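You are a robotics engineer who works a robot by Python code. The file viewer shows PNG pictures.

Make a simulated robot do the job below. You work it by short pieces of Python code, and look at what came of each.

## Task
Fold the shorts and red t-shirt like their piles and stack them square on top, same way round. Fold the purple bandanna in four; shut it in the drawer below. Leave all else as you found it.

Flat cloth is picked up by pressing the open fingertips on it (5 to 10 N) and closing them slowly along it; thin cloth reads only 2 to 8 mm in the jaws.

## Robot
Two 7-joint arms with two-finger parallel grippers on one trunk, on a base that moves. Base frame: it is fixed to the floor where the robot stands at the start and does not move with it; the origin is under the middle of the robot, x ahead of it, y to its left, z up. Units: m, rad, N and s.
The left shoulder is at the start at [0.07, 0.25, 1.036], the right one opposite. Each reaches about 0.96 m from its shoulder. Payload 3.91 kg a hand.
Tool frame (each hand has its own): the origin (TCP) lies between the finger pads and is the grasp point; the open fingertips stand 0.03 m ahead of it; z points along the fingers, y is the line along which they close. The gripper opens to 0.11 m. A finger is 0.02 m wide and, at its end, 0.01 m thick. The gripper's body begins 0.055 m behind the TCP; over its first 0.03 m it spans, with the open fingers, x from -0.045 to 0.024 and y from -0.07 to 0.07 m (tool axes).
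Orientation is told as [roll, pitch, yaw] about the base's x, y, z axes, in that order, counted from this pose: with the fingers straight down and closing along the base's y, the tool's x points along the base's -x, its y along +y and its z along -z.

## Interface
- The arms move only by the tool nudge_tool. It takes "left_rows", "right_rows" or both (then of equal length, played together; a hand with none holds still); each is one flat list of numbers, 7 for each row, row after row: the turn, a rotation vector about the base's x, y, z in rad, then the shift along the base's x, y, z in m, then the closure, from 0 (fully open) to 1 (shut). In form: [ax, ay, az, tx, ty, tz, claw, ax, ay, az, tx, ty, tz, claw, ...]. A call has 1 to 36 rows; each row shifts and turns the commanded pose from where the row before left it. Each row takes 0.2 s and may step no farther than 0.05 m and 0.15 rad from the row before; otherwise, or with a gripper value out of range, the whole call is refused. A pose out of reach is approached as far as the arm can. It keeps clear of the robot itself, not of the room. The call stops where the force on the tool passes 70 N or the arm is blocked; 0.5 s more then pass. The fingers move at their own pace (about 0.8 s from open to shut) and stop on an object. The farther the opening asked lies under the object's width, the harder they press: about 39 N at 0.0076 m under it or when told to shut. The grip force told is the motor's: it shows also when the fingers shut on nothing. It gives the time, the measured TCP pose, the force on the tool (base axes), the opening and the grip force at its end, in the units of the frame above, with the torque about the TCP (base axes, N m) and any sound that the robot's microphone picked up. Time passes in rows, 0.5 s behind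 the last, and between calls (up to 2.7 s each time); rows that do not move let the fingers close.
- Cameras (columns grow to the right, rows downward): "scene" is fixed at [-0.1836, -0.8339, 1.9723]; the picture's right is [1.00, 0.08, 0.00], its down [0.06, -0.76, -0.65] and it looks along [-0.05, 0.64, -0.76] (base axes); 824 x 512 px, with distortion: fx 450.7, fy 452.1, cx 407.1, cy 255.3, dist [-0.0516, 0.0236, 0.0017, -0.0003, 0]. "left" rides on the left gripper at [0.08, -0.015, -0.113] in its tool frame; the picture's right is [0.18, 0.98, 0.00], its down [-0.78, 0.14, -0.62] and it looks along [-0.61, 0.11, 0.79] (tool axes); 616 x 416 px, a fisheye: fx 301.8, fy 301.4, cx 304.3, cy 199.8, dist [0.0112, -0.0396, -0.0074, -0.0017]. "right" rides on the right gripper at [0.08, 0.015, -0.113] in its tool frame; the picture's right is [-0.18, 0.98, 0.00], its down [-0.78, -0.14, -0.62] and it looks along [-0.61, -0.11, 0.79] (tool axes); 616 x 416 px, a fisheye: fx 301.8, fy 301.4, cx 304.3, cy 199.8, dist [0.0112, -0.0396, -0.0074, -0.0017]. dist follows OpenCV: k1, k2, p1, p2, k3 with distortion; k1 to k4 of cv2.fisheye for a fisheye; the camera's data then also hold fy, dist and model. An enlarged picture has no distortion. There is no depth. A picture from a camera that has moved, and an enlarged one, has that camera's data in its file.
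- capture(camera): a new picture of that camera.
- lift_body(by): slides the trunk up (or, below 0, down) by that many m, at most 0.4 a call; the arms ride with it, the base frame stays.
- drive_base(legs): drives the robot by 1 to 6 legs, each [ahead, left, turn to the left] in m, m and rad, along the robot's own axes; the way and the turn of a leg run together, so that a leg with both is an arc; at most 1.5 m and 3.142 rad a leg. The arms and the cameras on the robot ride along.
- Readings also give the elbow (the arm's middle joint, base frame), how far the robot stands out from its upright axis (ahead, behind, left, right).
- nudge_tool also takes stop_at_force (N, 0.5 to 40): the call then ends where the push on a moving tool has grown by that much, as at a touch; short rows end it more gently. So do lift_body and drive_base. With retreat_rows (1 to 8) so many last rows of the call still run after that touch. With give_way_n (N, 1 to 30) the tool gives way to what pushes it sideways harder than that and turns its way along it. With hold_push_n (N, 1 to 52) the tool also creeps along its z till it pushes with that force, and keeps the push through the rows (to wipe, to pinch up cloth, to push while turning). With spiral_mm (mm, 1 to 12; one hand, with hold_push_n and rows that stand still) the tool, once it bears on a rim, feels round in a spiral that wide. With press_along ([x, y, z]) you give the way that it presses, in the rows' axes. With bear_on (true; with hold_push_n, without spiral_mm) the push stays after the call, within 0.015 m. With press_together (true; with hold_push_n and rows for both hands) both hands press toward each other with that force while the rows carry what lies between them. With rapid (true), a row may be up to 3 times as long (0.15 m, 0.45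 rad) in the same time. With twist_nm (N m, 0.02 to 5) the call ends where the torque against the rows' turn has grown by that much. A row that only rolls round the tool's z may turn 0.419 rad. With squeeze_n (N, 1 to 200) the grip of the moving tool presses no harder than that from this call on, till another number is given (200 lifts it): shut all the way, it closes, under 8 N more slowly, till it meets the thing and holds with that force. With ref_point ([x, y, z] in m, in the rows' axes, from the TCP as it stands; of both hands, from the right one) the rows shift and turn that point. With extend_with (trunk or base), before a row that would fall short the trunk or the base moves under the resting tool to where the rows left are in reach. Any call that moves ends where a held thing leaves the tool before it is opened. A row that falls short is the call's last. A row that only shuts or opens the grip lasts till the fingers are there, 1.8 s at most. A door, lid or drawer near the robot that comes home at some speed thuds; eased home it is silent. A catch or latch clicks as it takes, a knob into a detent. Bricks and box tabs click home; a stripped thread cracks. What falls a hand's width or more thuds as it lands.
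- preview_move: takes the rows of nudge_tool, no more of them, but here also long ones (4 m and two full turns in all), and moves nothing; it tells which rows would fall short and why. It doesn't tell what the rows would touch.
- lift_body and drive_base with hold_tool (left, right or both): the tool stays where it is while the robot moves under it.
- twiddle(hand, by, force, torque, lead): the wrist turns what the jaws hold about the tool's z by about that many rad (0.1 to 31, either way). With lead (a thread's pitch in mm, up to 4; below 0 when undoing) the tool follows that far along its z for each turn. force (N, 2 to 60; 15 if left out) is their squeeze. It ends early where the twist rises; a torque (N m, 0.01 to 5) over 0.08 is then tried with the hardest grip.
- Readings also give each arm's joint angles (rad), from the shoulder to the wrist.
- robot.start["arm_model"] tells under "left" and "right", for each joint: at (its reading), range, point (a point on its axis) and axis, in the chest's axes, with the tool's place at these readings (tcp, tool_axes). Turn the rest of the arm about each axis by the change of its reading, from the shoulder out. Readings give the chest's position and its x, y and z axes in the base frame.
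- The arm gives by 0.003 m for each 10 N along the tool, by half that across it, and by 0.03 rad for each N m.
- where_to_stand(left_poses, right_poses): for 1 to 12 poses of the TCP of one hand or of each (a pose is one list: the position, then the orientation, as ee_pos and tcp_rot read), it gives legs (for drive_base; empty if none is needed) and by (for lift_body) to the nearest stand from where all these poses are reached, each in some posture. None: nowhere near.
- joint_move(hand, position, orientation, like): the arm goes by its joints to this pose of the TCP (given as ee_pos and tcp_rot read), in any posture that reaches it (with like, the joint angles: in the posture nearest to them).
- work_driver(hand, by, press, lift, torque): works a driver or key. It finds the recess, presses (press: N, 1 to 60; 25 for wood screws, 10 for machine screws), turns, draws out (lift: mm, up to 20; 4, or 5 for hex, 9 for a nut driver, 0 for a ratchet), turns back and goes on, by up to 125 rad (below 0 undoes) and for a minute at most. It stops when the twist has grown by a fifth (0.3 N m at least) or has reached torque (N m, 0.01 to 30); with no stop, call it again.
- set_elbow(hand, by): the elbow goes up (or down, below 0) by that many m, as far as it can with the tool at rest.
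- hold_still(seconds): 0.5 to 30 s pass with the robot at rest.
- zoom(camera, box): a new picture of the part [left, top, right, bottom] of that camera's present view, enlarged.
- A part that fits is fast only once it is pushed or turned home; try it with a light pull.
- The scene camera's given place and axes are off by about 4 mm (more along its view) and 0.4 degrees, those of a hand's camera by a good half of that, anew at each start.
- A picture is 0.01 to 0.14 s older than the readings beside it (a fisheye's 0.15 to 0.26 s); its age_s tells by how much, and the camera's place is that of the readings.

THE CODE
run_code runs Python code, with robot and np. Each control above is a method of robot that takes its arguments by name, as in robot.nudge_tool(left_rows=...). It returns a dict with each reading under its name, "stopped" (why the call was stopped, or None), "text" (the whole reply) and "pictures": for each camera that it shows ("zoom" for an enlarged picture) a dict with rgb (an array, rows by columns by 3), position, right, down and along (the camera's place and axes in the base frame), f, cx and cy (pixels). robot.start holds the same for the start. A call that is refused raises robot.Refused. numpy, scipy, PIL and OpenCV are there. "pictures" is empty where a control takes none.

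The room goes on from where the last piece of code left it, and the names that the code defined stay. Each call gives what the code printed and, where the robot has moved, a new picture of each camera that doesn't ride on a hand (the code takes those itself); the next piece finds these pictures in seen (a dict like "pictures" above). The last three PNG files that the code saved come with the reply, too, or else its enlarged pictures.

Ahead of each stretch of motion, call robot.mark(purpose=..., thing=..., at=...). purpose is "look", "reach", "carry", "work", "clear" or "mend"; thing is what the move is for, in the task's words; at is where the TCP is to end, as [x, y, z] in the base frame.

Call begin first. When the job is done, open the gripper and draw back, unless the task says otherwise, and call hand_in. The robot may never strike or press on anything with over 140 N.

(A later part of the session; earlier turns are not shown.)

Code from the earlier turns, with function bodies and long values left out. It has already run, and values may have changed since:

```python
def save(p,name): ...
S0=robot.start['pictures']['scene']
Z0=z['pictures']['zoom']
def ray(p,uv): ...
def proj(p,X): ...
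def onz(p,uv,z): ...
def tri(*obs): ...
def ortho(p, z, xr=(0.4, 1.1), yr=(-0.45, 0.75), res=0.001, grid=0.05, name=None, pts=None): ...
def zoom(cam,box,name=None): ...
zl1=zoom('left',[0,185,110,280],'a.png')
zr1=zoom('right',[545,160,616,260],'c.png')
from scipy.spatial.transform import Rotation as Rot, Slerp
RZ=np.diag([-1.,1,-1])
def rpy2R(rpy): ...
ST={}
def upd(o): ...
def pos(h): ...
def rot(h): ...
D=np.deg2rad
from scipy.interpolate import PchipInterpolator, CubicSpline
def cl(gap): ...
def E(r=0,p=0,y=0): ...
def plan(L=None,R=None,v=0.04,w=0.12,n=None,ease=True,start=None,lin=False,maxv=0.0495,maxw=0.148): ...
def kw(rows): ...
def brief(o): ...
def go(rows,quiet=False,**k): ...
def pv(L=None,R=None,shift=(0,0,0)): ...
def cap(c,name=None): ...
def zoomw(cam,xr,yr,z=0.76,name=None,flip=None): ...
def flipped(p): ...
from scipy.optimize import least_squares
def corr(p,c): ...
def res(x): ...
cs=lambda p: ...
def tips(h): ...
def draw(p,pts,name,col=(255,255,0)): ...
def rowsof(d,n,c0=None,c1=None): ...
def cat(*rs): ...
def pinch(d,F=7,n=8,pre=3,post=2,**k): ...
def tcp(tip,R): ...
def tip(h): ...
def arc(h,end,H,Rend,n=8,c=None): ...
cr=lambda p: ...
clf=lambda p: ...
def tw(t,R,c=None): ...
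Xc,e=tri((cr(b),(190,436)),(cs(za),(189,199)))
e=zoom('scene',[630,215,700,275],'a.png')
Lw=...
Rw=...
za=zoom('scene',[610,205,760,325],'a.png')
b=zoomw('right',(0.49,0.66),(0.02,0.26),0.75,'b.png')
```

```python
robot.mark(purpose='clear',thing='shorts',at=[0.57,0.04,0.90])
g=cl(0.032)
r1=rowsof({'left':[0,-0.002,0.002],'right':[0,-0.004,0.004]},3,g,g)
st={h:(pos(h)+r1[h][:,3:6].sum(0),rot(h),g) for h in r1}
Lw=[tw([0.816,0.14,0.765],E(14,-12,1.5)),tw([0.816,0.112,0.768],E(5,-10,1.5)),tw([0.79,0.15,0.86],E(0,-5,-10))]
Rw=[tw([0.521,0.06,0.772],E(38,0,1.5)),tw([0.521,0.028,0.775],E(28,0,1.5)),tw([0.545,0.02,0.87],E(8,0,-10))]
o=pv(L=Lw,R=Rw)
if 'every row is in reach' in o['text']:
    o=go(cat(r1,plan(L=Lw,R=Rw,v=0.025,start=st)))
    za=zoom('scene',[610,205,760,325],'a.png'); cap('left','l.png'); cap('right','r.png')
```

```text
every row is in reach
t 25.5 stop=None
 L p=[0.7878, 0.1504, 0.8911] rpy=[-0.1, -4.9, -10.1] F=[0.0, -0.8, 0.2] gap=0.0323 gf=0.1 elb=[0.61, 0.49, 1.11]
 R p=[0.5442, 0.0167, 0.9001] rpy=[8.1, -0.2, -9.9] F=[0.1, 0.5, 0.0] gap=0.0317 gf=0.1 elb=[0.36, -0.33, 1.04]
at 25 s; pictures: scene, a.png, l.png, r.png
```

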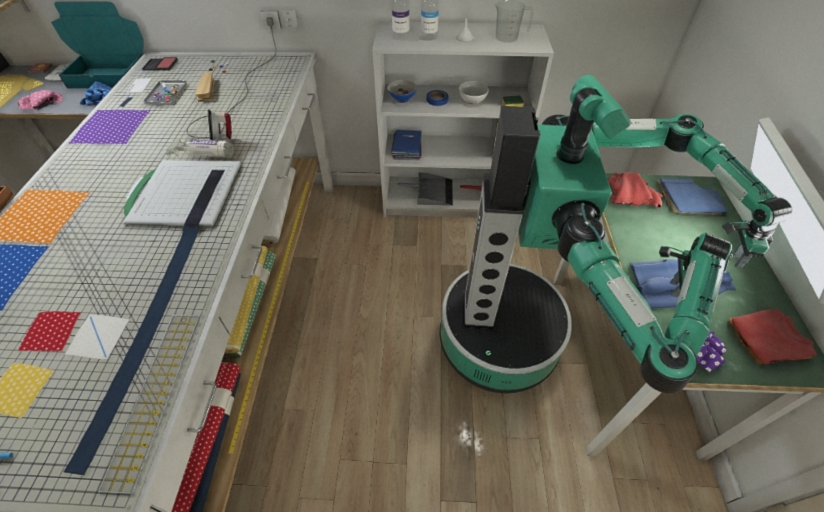

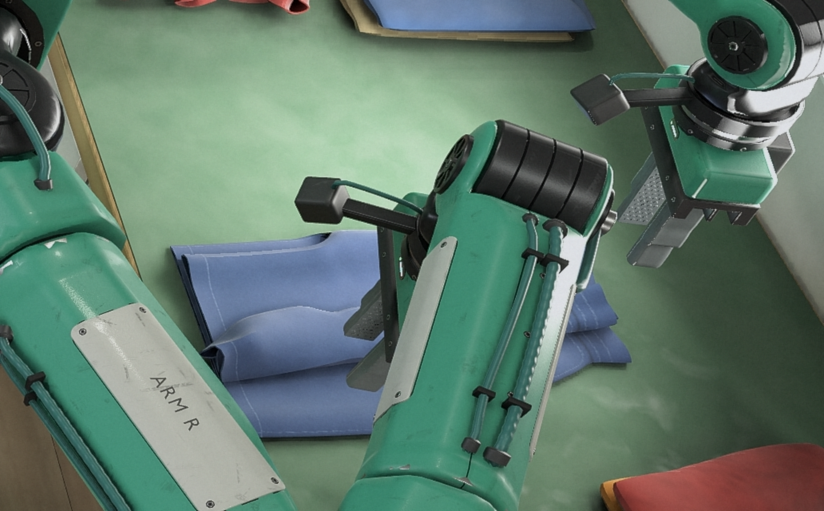

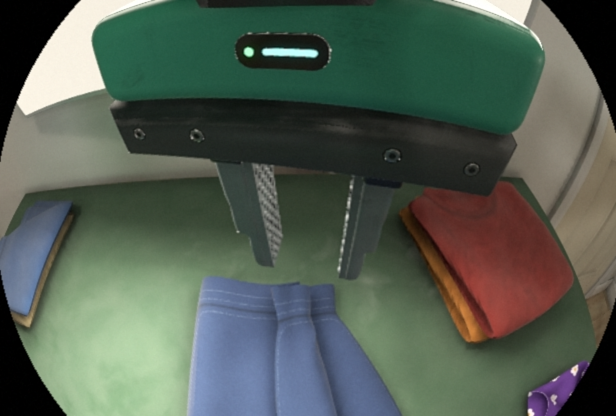

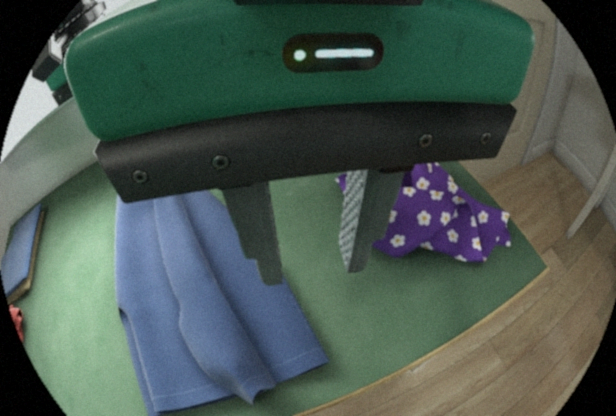

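```python
b=zoomw('right',(0.49,0.68),(0.03,0.24),0.755,'b.png'); a=zoomw('left',(0.72,0.86),(0.09,0.27),0.755,'a.png'); c=zoom('scene',[625,250,745,315],'c.png')
tpL=zoomw('left',(0.74,0.99),(-0.18,0.06),0.77)
```

```text
at 25 s; pictures: b.png, a.png, c.png
```

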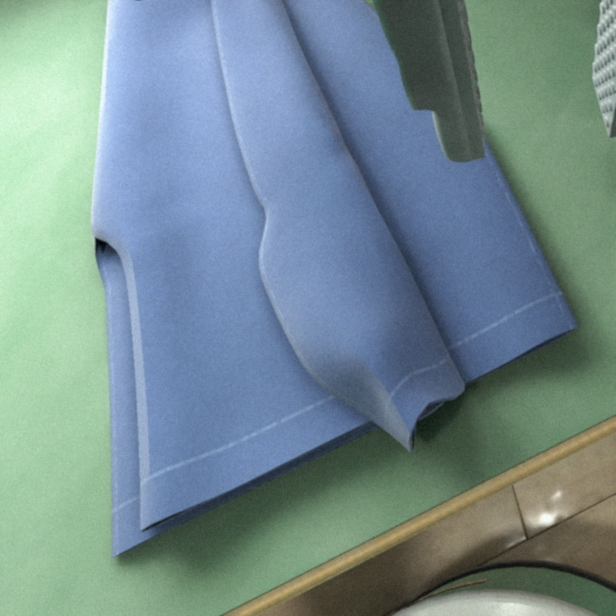

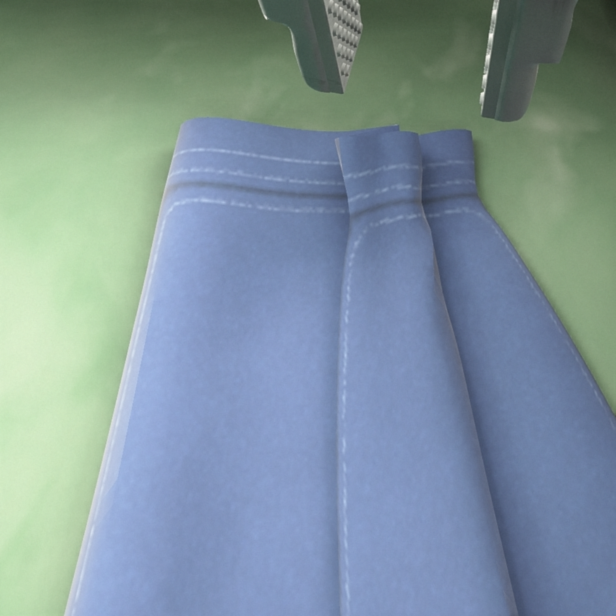

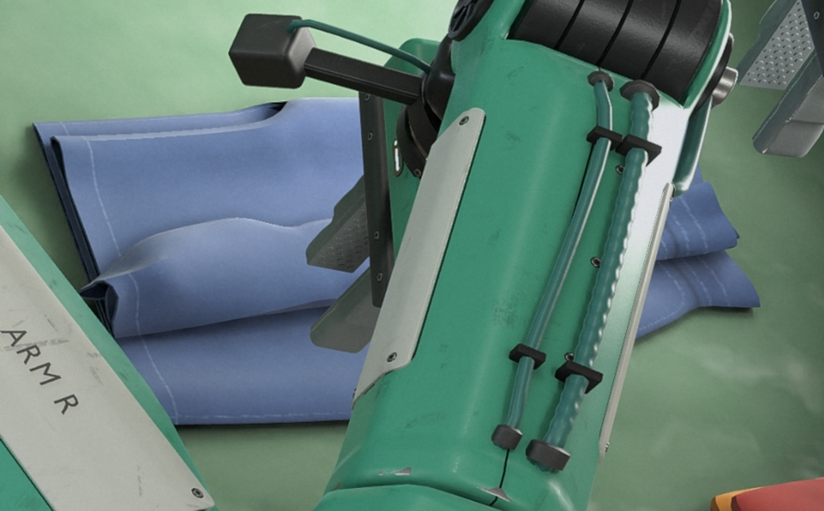

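```python
ortho(cr(b),0.757,xr=(0.47,0.80),yr=(-0.02,0.30),res=0.0005,name='d.png')
ortho(clf(a),0.757,xr=(0.68,0.88),yr=(-0.02,0.30),res=0.0005,name='e.png')
save(tpL,'f.png')
```

```text
at 25 s; pictures: d.png, e.png, f.png
```

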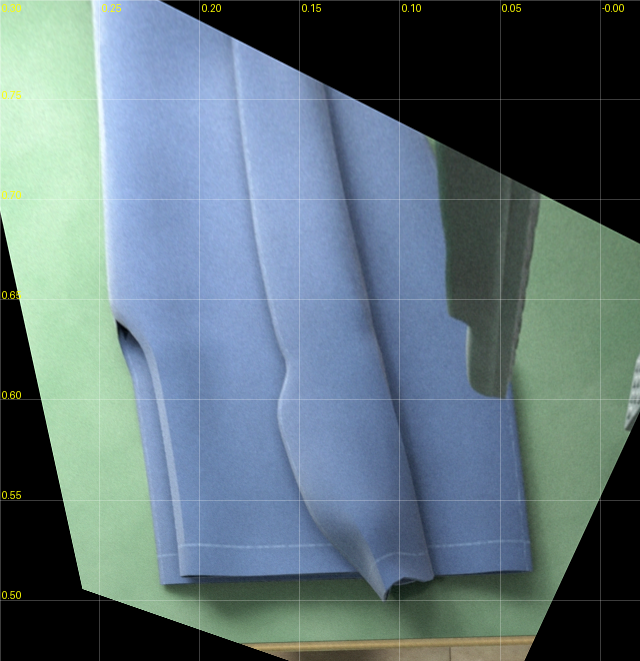

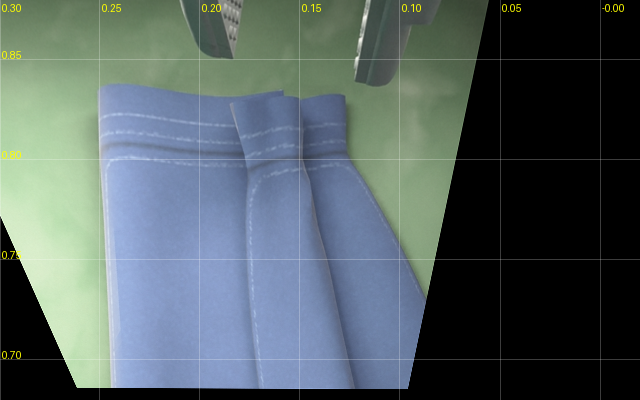

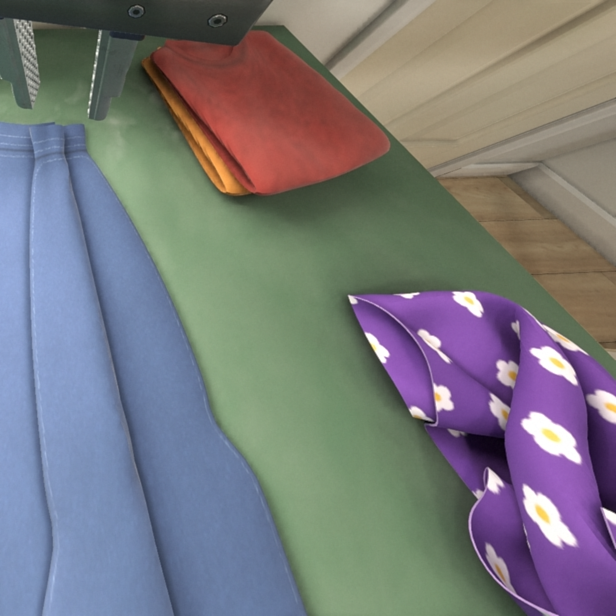

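```python
Y=E(0,0,-90)
Lw=[([0.762,0.202,0.83],E(0,0,-85),cl(0.08)),([0.76,0.202,0.7785],Y,cl(0.08))]
Rw=[([0.58,0.185,0.83],E(0,0,-85),cl(0.07)),([0.58,0.185,0.7795],Y,cl(0.07))]
Ls=[([0.76,0.065,0.7785],Y)]; Rs=[([0.58,0.025,0.7795],Y)]
o=pv(L=Lw+Ls,R=Rw+Rs)
if 'every row is in reach' in o['text']:
    robot.mark(purpose='mend',thing='shorts',at=Rw[-1][0])
    o=go(plan(L=Lw,R=Rw,v=0.03,w=0.13))
    b=zoomw('right',(0.50,0.66),(0.10,0.22),0.755,'b.png'); a=zoomw('left',(0.68,0.84),(0.12,0.24),0.755,'a.png'); c=zoom('scene',[625,240,745,315],'c.png')
```

```text
every row is in reach
t 29.0 stop=None
 L p=[0.7591, 0.2021, 0.7775] rpy=[0.0, -0.1, -89.9] F=[0.1, -0.5, 0.3] gap=0.0788 gf=0.0 elb=[0.62, 0.54, 1.04]
 R p=[0.5799, 0.1849, 0.7791] rpy=[0.0, 0.0, -89.8] F=[-0.1, 0.0, 0.1] gap=0.0686 gf=0.0 elb=[0.51, -0.17, 0.87]
at 29 s; pictures: scene, b.png, a.png, c.png
```

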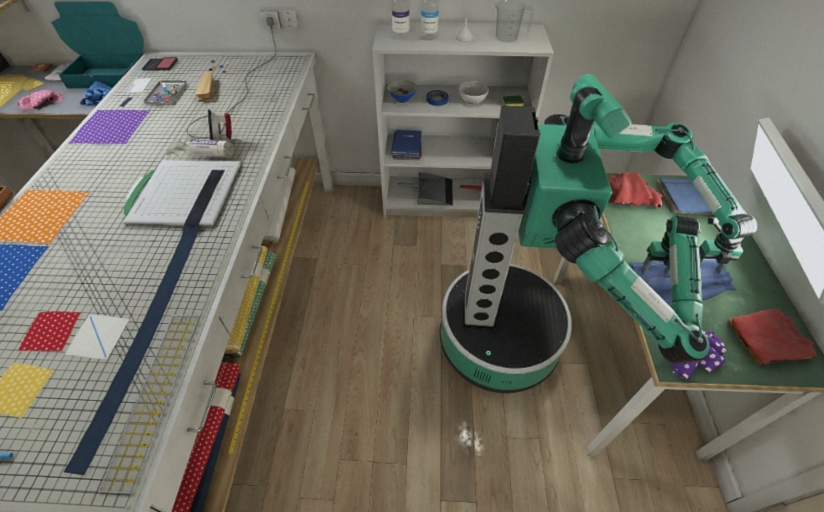

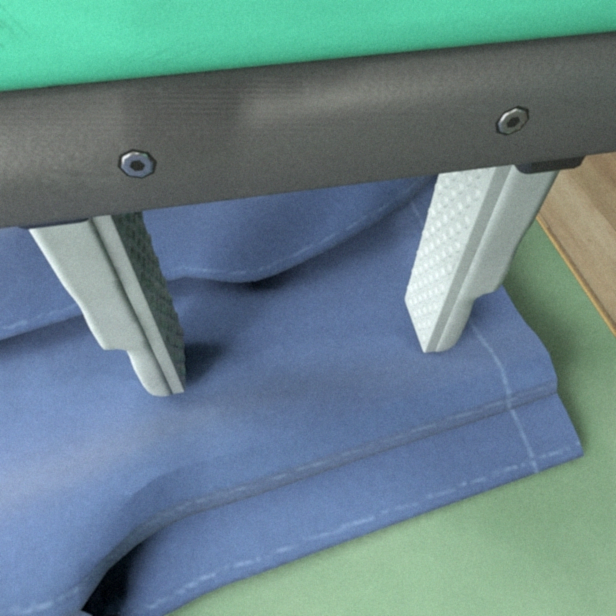

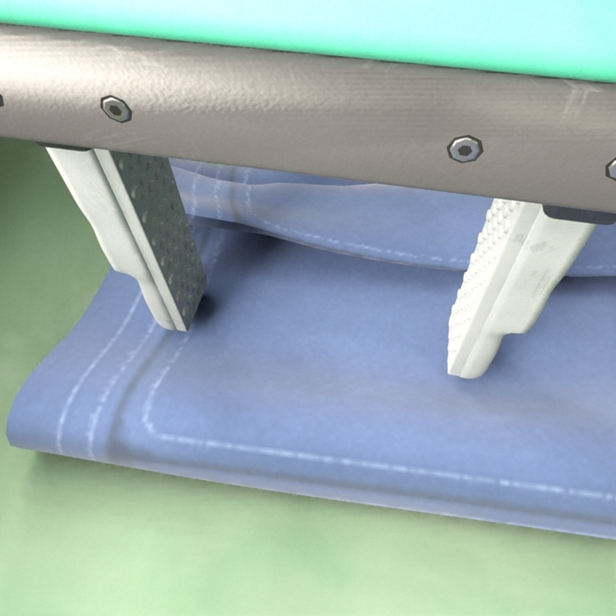

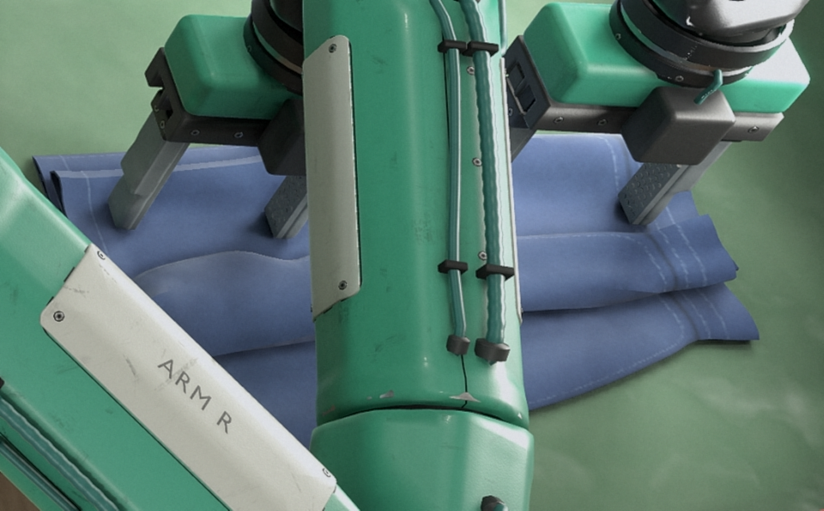

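```python
AM=robot.start['arm_model']
def chest():
    return np.array(ST['chest position']),np.array(ST['chest axes']).T
def fk(h,q,C=None):
    m=AM[h]; R=np.eye(3); t=np.zeros(3); pts=[]
    for i in range(7):
        a=np.array(m['axis'][i]); a=a/np.linalg.norm(a); p=np.array(m['point'][i]); pts.append(R@p+t)
        Ri=Rot.from_rotvec(a*(q[i]-m['at'][i])).as_matrix(); t=t+R@(p-Ri@p); R=R@Ri
    P=R@np.array(m['tcp'])+t; A=R@np.array(m['tool_axes']).T
    cp,cR=C or chest()
    return cp+cR@P, cR@A, [cp+cR@p for p in pts]
def ik(h,p,R,q0,C=None,ez=None):
    T=R.as_matrix()@RZ; rg=np.array(AM[h]['range'])
    def f(q):
        P,A,pts=fk(h,q,C); r=np.r_[(P-p)*100,Rot.from_matrix(A@T.T).as_rotvec()*20,(q-q0)*0.01]
        if ez is not None: r=np.r_[r,(pts[3][2]-ez)*3]
        return r
    s=least_squares(f,np.clip(q0,rg[:,0]+1e-3,rg[:,1]-1e-3),bounds=(rg[:,0],rg[:,1])); P,A,pts=fk(h,s.x,C)
    return s.x,np.linalg.norm(P-p),pts
for h in('left','right'):
    q=np.array(ST[h+'_joint angles']); P,A,pts=fk(h,q); print(h,q,P.round(3),pts[3].round(3))
q=np.array(ST['right_joint angles'])
for p in([0.58,0.185,0.78],[0.58,0.025,0.78],[0.645,0.075,0.775]):
    for ez in(0.85,0.95,1.05,1.15):
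        x,e,pts=ik('right',np.array(p),Y,q,ez=ez); print(p,ez,x.round(2),round(e,4),pts[3].round(2))
```

```text
left [ 1.583  0.038 -1.77   1.295  1.634 -1.379 -0.312] [0.757 0.202 0.78 ] [0.624 0.541 1.038]
right [ 1.037  0.611 -1.189  2.199  1.239 -1.861  3.018] [0.577 0.184 0.78 ] [ 0.515 -0.168  0.87 ]
[0.58, 0.185, 0.78] 0.85 [ 0.97  0.58 -1.12  2.19  1.21 -1.92  2.99] 0.0 [ 0.51 -0.16  0.85]
[0.58, 0.185, 0.78] 0.95 [ 1.01  0.6  -1.16  2.19  1.23 -1.89  3.  ] 0.0002 [ 0.51 -0.16  0.86]
[0.58, 0.185, 0.78] 1.05 [ 1.02  0.6  -1.17  2.19  1.23 -1.88  3.  ] 0.0005 [ 0.51 -0.16  0.86]
[0.58, 0.185, 0.78] 1.15 [ 1.03  0.6  -1.18  2.19  1.24 -1.87  3.  ] 0.0008 [ 0.51 -0.17  0.87]
[0.58, 0.025, 0.78] 0.85 [ 0.67  0.93 -0.71  2.26  1.22 -1.92  2.61] 0.0 [ 0.39 -0.27  0.85]
[0.58, 0.025, 0.78] 0.95 [ 1.1   1.09 -1.24  2.26  1.35 -1.64  2.69] 0.0 [ 0.4  -0.3   0.95]
[0.58, 0.025, 0.78] 1.05 [ 1.67  1.09 -1.9   2.26  1.45 -1.36  2.74] 0.0 [ 0.42 -0.3   1.05]
[0.58, 0.025, 0.78] 1.15 [ 2.11  0.93 -2.43  2.26  1.56 -1.06  2.76] 0.0 [ 0.44 -0.27  1.15]
[0.645, 0.075, 0.775] 0.85 [ 0.86  0.77 -0.89  2.06  1.18 -1.91  2.62] 0.0 [ 0.45 -0.22  0.85]
[0.645, 0.075, 0.775] 0.95 [ 1.23  0.89 -1.36  2.06  1.35 -1.62  2.71] 0.0 [ 0.47 -0.25  0.95]
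[0.645, 0.075, 0.775] 1.05 [ 1.64  0.88 -1.86  2.06  1.5  -1.34  2.75] 0.0 [ 0.49 -0.25  1.05]
[0.645, 0.075, 0.775] 1.15 [ 2.    0.74 -2.31  2.06  1.66 -1.04  2.75] 0.0 [ 0.5  -0.21  1.15]
at 29 s; pictures: none, as the robot has not moved
```

```python
robot.mark(purpose='mend',thing='shorts',at=[0.58,0.02,0.785])
Lw=[([0.76,0.198,0.7805],Y),([0.76,0.13,0.781],Y),([0.76,0.075,0.781],Y)]
Rw=[([0.58,0.180,0.782],Y),([0.58,0.10,0.7825],Y),([0.58,0.025,0.7825],Y)]
o=go(plan(L=Lw,R=Rw,v=0.016))
b=zoomw('right',(0.49,0.70),(0.0,0.11),0.755,'b.png'); a=zoomw('left',(0.66,0.86),(0.04,0.16),0.755,'a.png'); c=zoom('scene',[625,245,745,320],'c.png')
```

```text
t 31.8 stop=None
 L p=[0.761, 0.0745, 0.7804] rpy=[0.0, -0.1, -89.8] F=[-0.1, -0.2, 0.2] gap=0.0788 gf=0.0 elb=[0.6, 0.41, 1.02]
 R p=[0.58, 0.0246, 0.7824] rpy=[0.1, 0.1, -89.8] F=[-0.4, 0.1, 0.0] gap=0.0686 gf=0.0 elb=[0.39, -0.29, 0.93]
at 32 s; pictures: scene, b.png, a.png, c.png
```

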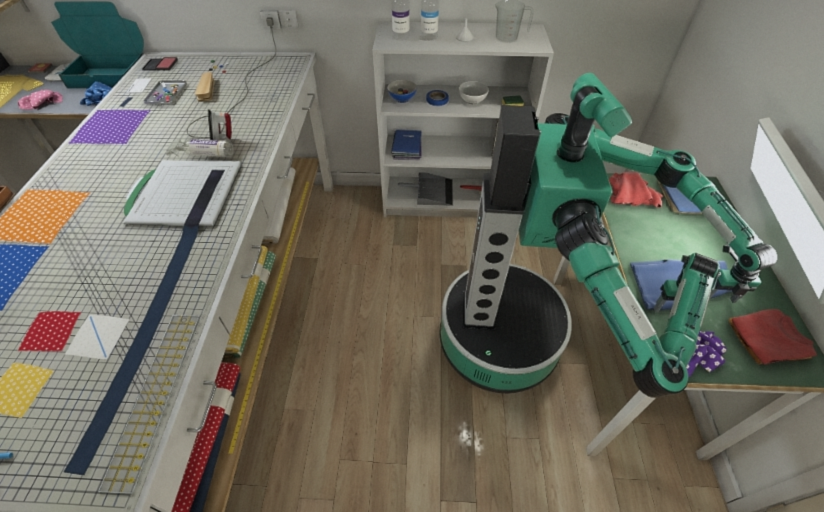

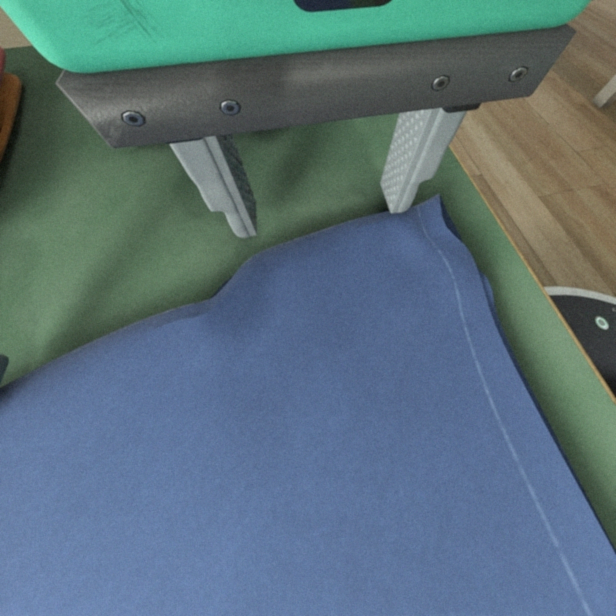

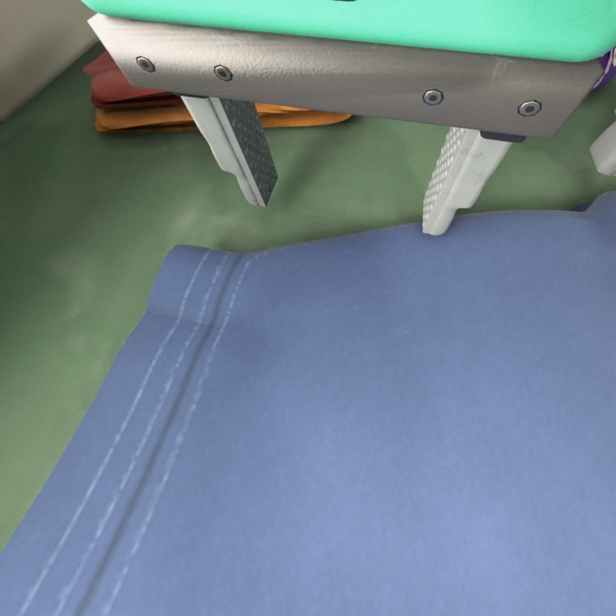

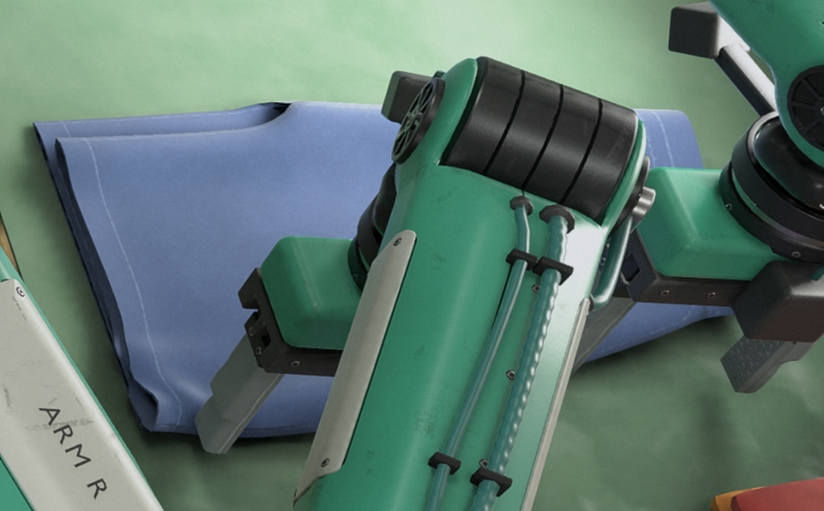

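```python
RLp=E(0,-25,-88.5); RRp=E(0,0,-88.5); g=cl(0.055)
Lw=[tw([0.745,0.09,0.79],E(0,-5,-90),cl(0.07)),tw([0.66,0.19,0.80],E(0,-22,-89),g),tw([0.644,0.199,0.772],RLp,g)]
Rw=[tw([0.585,0.02,0.785],Y,cl(0.065)),tw([0.635,0.06,0.795],RRp,g),tw([0.647,0.078,0.768],RRp,g)]
Lup=[tw([0.644,0.199,0.75],RLp),tw([0.644,0.199,0.96],RLp)]; Rup=[tw([0.647,0.078,0.745],RRp),tw([0.647,0.078,0.96],RRp)]
o=pv(L=Lw+Lup,R=Rw+Rup)
def pair(c,yaw,z,rollL,rollR,d=0.121,pL=-25,pR=0):
    u=np.array([np.cos(D(yaw)),np.sin(D(yaw))])
    return tw([*(np.array(c)-u*d/2),z],Rot.from_euler('z',yaw,degrees=True)*E(rollL,0,0)*E(0,pL,0)),tw([*(np.array(c)+u*d/2),z],Rot.from_euler('z',yaw,degrees=True)*E(rollR,0,0)*E(0,pR,0))
for sh in [(0.03,0.15,0),(0.05,0.2,0)]:
    seq=[pair((0.75,0.3+sh[1]),-45,0.96,0,0),pair((0.845,0.68),4,0.95,20,25),pair((0.851,0.59),4,0.865,30,35),pair((0.857,0.505),4,0.795,40,45)]
    L=[(a[0]+np.array(sh),a[1]) for a in Lw+Lup]+[s[0] for s in seq]; R=[(a[0]+np.array(sh),a[1]) for a in Rw+Rup]+[s[1] for s in seq]
    o=pv(L=L,R=R,shift=sh)
```

```text
every row is in reach
right hand would fall short: row 7 (row 7: joint 2 at its end (1 is at the shoulder); short by 0.009 m and 0.017 rad; the last pose is in reach with the trunk moved by -0.15 m; with extend_with the robot looks for a place from which the rows are in reach)
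every row is in reach
at 32 s; pictures: scene
```

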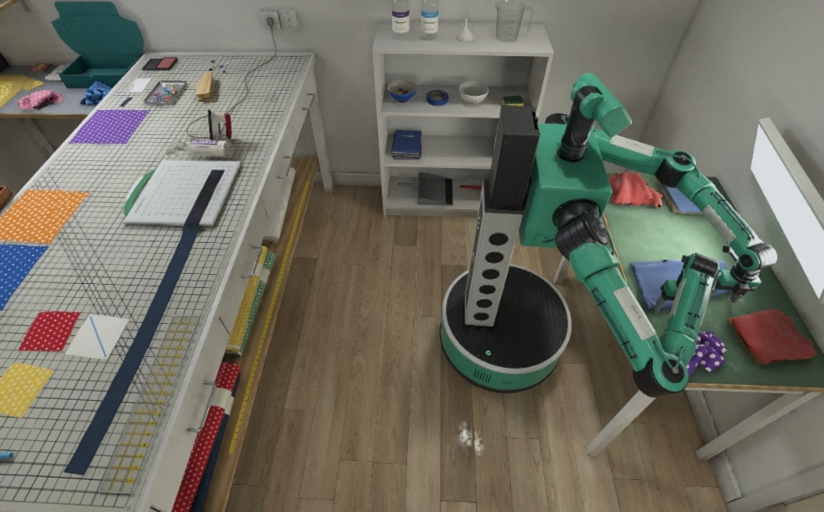

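```python
robot.mark(purpose='reach',thing='shorts',at=[0.647,0.078,0.778])
o=go(plan(L=Lw,R=Rw,v=0.03))
b=zoomw('right',(0.58,0.72),(0.03,0.15),0.755); a=zoomw('left',(0.57,0.72),(0.15,0.26),0.755)
for h,q,n in(('left',a,'a.png'),('right',b,'b.png')):
    t=tips(h); t2=t.copy(); t2[:,2]=0.752; draw(q,np.r_[t2],n)
c=zoom('scene',[625,245,745,320],'c.png')
```

```text
t 34.8 stop=None
 L p=[0.6428, 0.2119, 0.8004] rpy=[0.1, -25.2, -88.9] F=[0.1, -0.4, 0.1] gap=0.0546 gf=0.1 elb=[0.61, 0.66, 1.0]
 R p=[0.6474, 0.0774, 0.7982] rpy=[-0.2, -0.1, -88.7] F=[-0.2, 0.2, -0.3] gap=0.0565 gf=0.0 elb=[0.47, -0.24, 0.91]
at 35 s; pictures: scene, a.png, b.png, c.png
```

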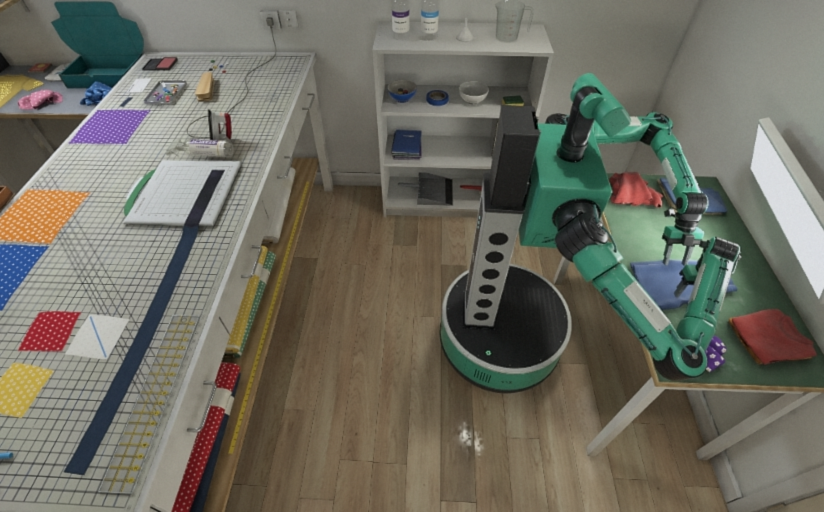

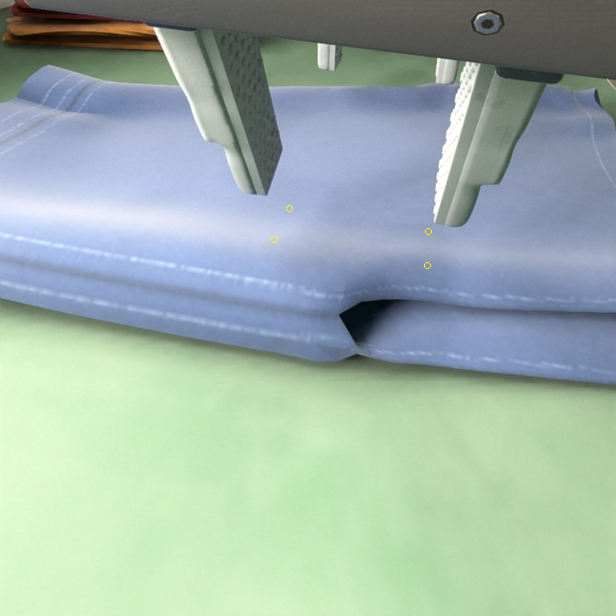

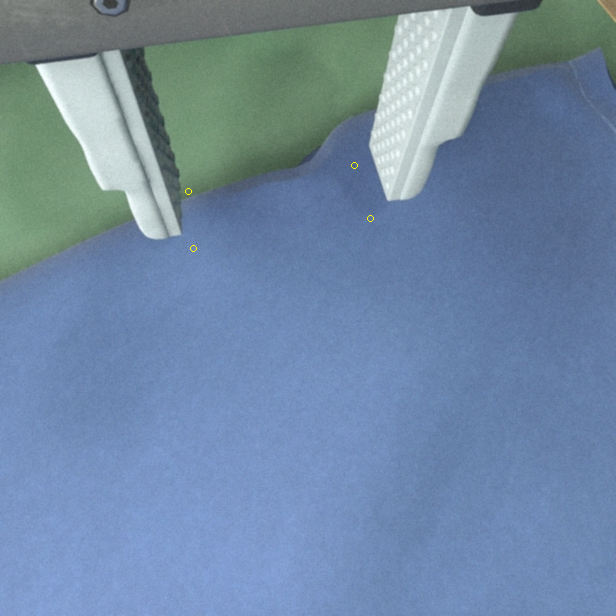

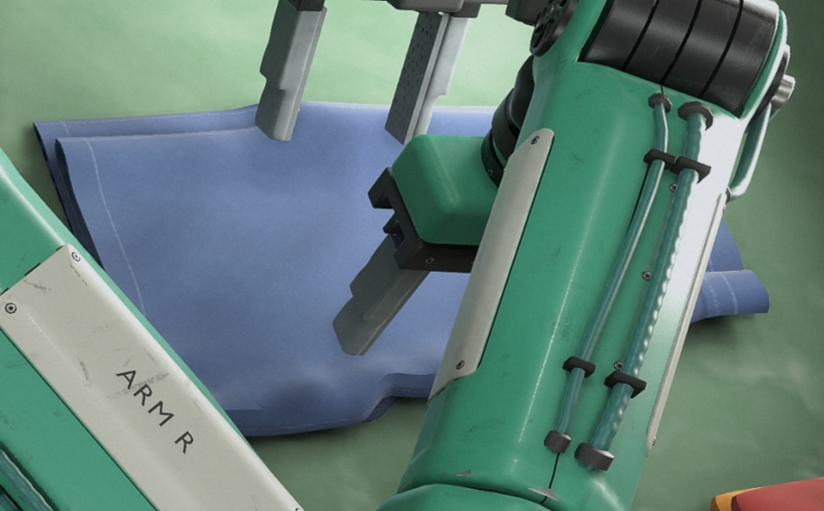

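```python
robot.mark(purpose='reach',thing='shorts',at=[0.647,0.083,0.774])
o=go(rowsof({'left':[0.001,0.002,-0.028],'right':[0,0.006,-0.027]},6),stop_at_force=4)
o=pinch({'left':[0,0,0],'right':[0,0,0]},F=9,n=9,pre=3,post=3)
b=zoomw('right',(0.58,0.72),(0.03,0.15),0.755,'b.png'); a=zoomw('left',(0.57,0.72),(0.15,0.26),0.755,'a.png')
c=zoom('scene',[625,245,745,320],'c.png')
```

```text
t 36.8 stop=stopped in row 6 (right hand): the force on the tool changed by as much as was asked; the commanded pose now lies on the row's line, as far along as the tool got
 L p=[0.6437, 0.2135, 0.7746] rpy=[0.1, -25.2, -88.9] F=[0.4, -0.2, 1.0] gap=0.0546 gf=0.0 elb=[0.6, 0.66, 0.99]
 R p=[0.6473, 0.0832, 0.7747] rpy=[0.0, 0.0, -88.7] F=[0.1, -0.3, 2.7] gap=0.0554 gf=0.1 elb=[0.46, -0.23, 0.9]
t 41.7 stop=None
 L p=[0.6438, 0.2112, 0.7731] rpy=[0.1, -25.3, -89.0] F=[-1.0, -0.2, 10.9] gap=0.0066 gf=32.0 elb=[0.6, 0.66, 0.98]
 R p=[0.6477, 0.0827, 0.774] rpy=[0.3, 0.2, -88.8] F=[0.6, 1.1, 8.4] gap=0.0073 gf=25.4 elb=[0.46, -0.23, 0.9]
at 42 s; pictures: scene, b.png, a.png, c.png
```

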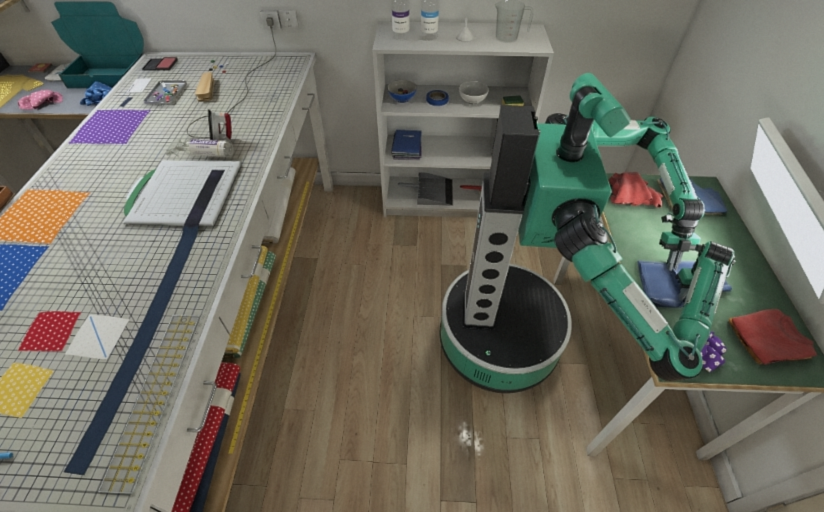

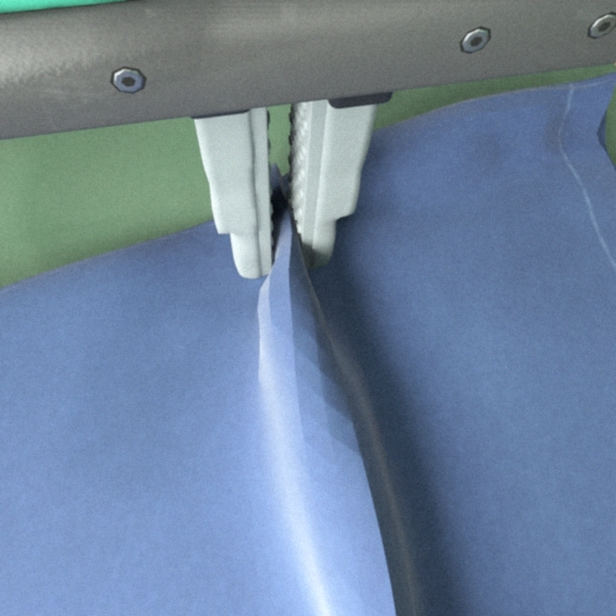

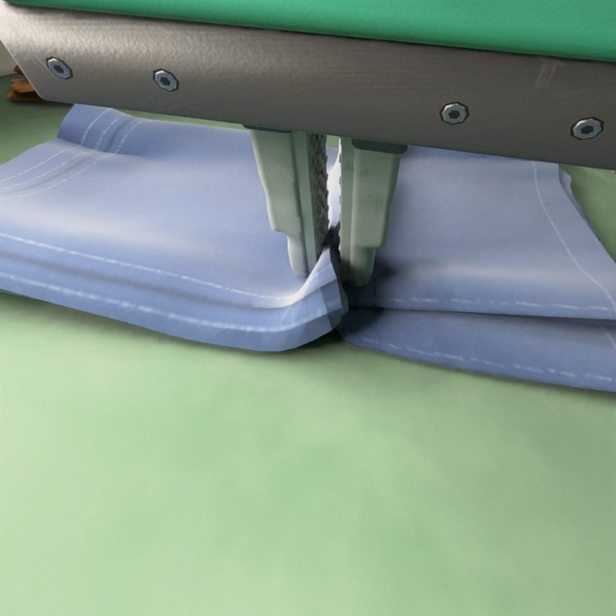

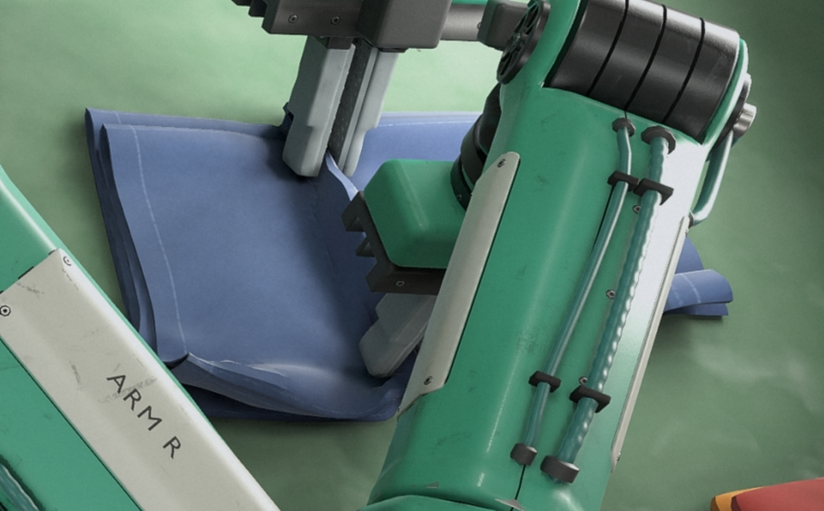

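```python
robot.mark(purpose='carry',thing='shorts',at=[0.648,0.083,0.90])
o=go(plan(L=[(pos('left')+[0,0,0.12],)],R=[(pos('right')+[0,0,0.12],)],v=0.025))
b=zoomw('right',(0.55,0.76),(0.0,0.17),0.80,'b.png'); a=zoomw('left',(0.54,0.76),(0.12,0.32),0.80,'a.png')
c=zoom('scene',[625,225,745,320],'c.png')
```

```text
t 43.5 stop=None
 L p=[0.6441, 0.2108, 0.8888] rpy=[-0.1, -25.0, -89.0] F=[0.1, -0.5, -0.5] gap=0.0064 gf=31.0 elb=[0.61, 0.66, 1.05]
 R p=[0.6474, 0.0828, 0.8898] rpy=[0.1, 0.0, -88.8] F=[-0.2, 0.4, -0.4] gap=0.0073 gf=25.3 elb=[0.49, -0.24, 1.0]
at 44 s; pictures: scene, b.png, a.png, c.png
```

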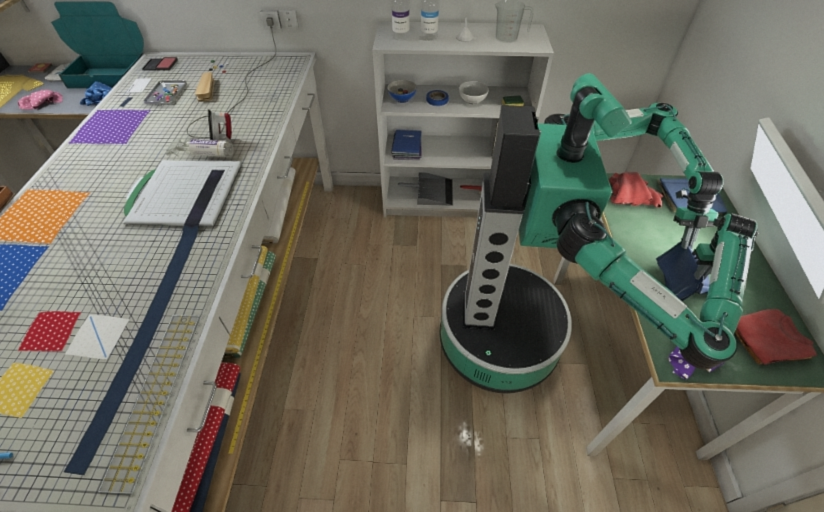

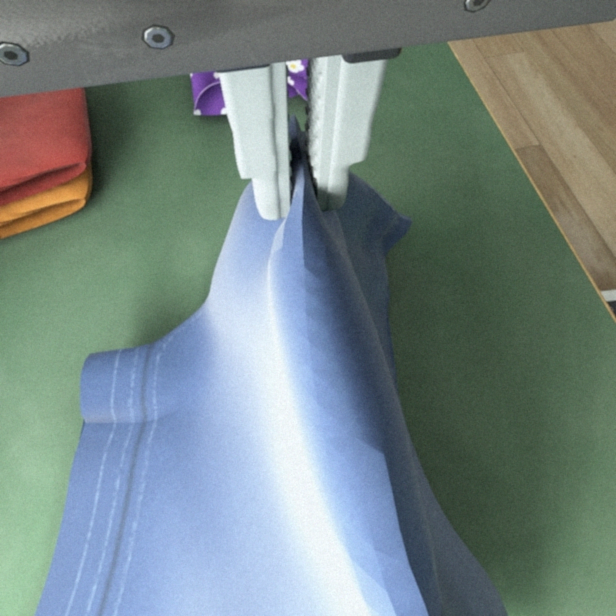

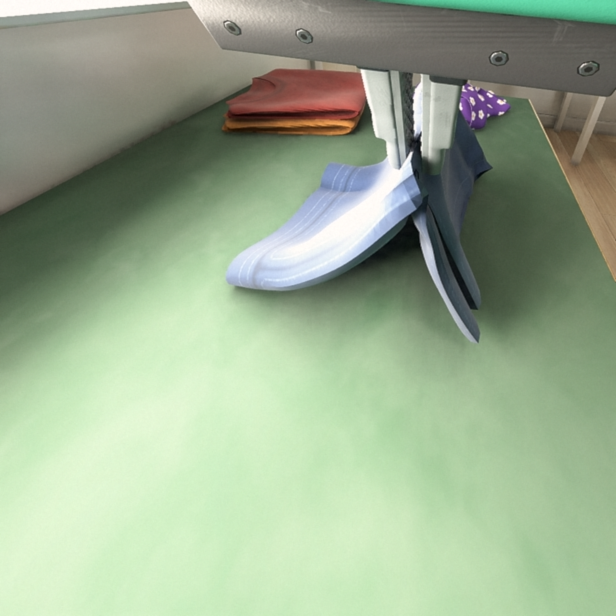

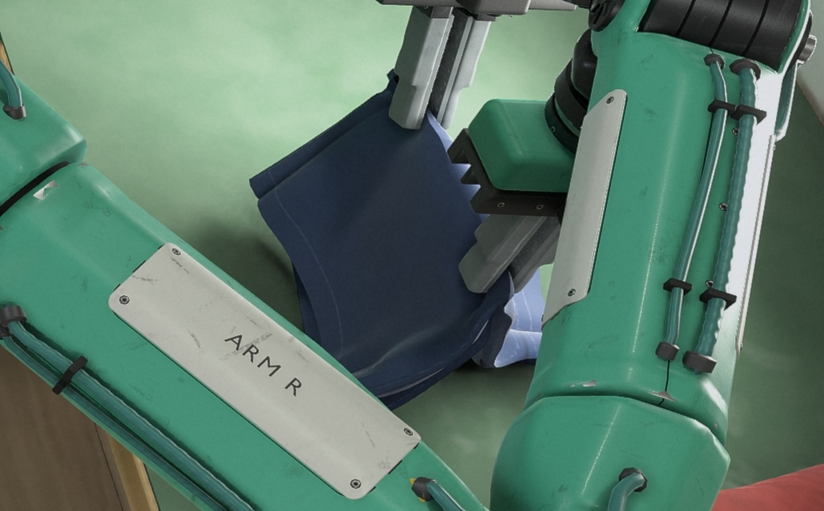

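```python
dsep=np.linalg.norm((tip('left')-tip('right'))[:2]); print(dsep,tip('left'),tip('right'))
seq=[pair((0.66,0.16),-85,0.93,0,0,d=dsep),pair((0.71,0.25),-60,0.97,0,0,d=dsep),pair((0.77,0.37),-28,0.975,3,5,d=dsep),pair((0.815,0.47),4,0.975,10,12,d=dsep)]
Lw=[s[0] for s in seq]; Rw=[s[1] for s in seq]
o=pv(L=Lw,R=Rw)
sh=np.array([0.025,0.21,0])
seq2=[pair((0.841,0.68),4,0.945,15,18,d=dsep),pair((0.847,0.59),4,0.865,28,32,d=dsep),pair((0.853,0.505),4,0.795,42,45,d=dsep)]
o2=pv(L=[(a[0]+sh,a[1]) for a in Lw]+[s[0] for s in seq2],R=[(a[0]+sh,a[1]) for a in Rw]+[s[1] for s in seq2],shift=sh)
```

```text
0.11534725244764082 [0.64426595 0.19810427 0.86161929] [0.64745999 0.08280125 0.85980006]
every row is in reach
every row is in reach
at 44 s; pictures: scene
```

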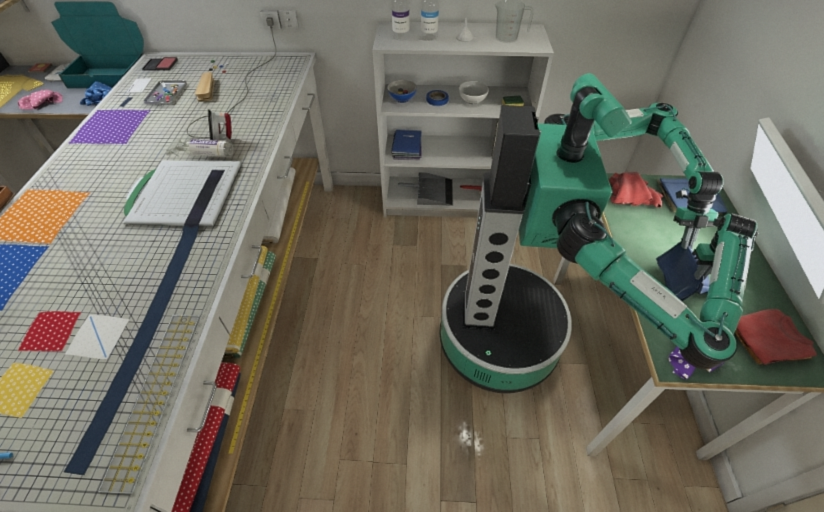

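```python
print('panel bottom-left',tri((cs(Z0),(669,36)),(cr(zr1),(535,208))))
def onx(p,uv,x):
    d=ray(p,uv); t=(x-p['position'][0])/d[:,0]; return p['position']+d*t[:,None]
for x in (0.97,0.99,1.01): print(x,onx(cs(S0),[(759,123),(751,175),(820,297)],x).round(3).tolist(),onx(clf(zl1),(284,494),x).round(3))
print('table far edge',onz(cs(S0),[(718,178),(770,265),(823,355)],0.74).round(3))
```

```text
panel bottom-left (array([0.9898, 0.5905, 0.9078]), [0.0002, 0.0002])
0.97 [[0.97, 0.666, 1.051], [0.97, 0.544, 0.909], [0.97, 0.014, 0.883]] [[ 0.97  -0.049  0.901]]
0.99 [[0.99, 0.692, 1.035], [0.99, 0.568, 0.891], [0.99, 0.029, 0.864]] [[ 0.99  -0.068  0.894]]
1.01 [[1.01, 0.718, 1.019], [1.01, 0.592, 0.872], [1.01, 0.044, 0.845]] [[ 1.01  -0.086  0.888]]
table far edge [[ 1.003  0.732  0.74 ]
 [ 1.014  0.256  0.74 ]
 [ 1.019 -0.097  0.74 ]]
at 44 s; pictures: none, as the robot has not moved
```

```python
def dens(keys,m=3):
    K=np.array(keys,float); t=np.arange(len(K)); f=PchipInterpolator(t,K); return f(np.linspace(0,t[-1],(len(K)-1)*m+1))[1:]
def pairs(keys,m=3,d=None):
    s=[pair((k[0],k[1]),k[2],k[3],k[4],k[5],d=d or dsep,pL=k[6],pR=k[7]) for k in dens(keys,m)]
    return [a[0] for a in s],[a[1] for a in s]
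c0=(tip('left')+tip('right'))/2
Lw,Rw=pairs([[c0[0],c0[1],-88.5,c0[2],0,0,-25,0],[0.66,0.16,-85,0.93,0,0,-25,0],[0.71,0.25,-60,0.97,0,0,-28,-3],[0.77,0.37,-28,0.975,3,5,-31,-7],[0.815,0.47,4,0.975,10,12,-34,-10]])
L2,R2=pairs([[0.84,0.68,4,0.975,10,12,-34,-10],[0.841,0.68,4,0.945,15,18,-34,-10],[0.847,0.59,4,0.865,28,32,-34,-10],[0.853,0.505,4,0.795,42,45,-34,-10]],2)
o=pv(L=Lw,R=Rw); o2=pv(L=[(a[0]+sh,a[1]) for a in Lw]+L2,R=[(a[0]+sh,a[1]) for a in Rw]+R2,shift=sh)
if 'every row is in reach' in o['text'] and 'every row is in reach' in o2['text']:
    robot.mark(purpose='carry',thing='shorts',at=Rw[-1][0].tolist())
    o=go(plan(L=Lw,R=Rw,v=0.035,w=0.11))
    if not o['stopped']:
        robot.mark(purpose='carry',thing='shorts',at=(Rw[-1][0]+sh).tolist())
        o=upd(robot.drive_base(legs=[[0.024,0.21,0.0]])); brief(o); print(o['robot x, y, heading'])
    c=zoom('scene',[620,110,780,260],'c.png'); cap('left','l.png'); cap('right','r.png')
```

```text
every row is in reach
every row is in reach
t 48.9 stop=None
 L p=[0.7406, 0.4609, 0.9992] rpy=[12.3, -33.4, -2.6] F=[0.2, -0.4, -0.8] gap=0.0059 gf=30.0 elb=[0.53, 0.78, 1.14]
 R p=[0.8674, 0.4698, 1.0031] rpy=[12.0, -10.2, 1.9] F=[-2.7, 0.4, -1.5] gap=0.0068 gf=24.2 elb=[0.6, 0.15, 1.11]
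t 53.6 stop=stopped in leg 1: the robot was blocked (the scanner: something stands in an arm's way); the commanded pose is now the measured one
 L p=[0.7501, 0.5366, 0.9991] rpy=[12.3, -33.4, -2.6] F=[0.0, -0.2, -0.7] gap=0.0059 gf=30.0 elb=[0.54, 0.86, 1.14]
 R p=[0.8756, 0.5464, 1.0025] rpy=[12.7, -11.2, 0.8] F=[-0.4, 0.7, -0.9] gap=0.0068 gf=24.1 elb=[0.61, 0.22, 1.11]
[0.1617, 0.3771, -0.006]
at 54 s; pictures: scene, c.png, l.png, r.png
```

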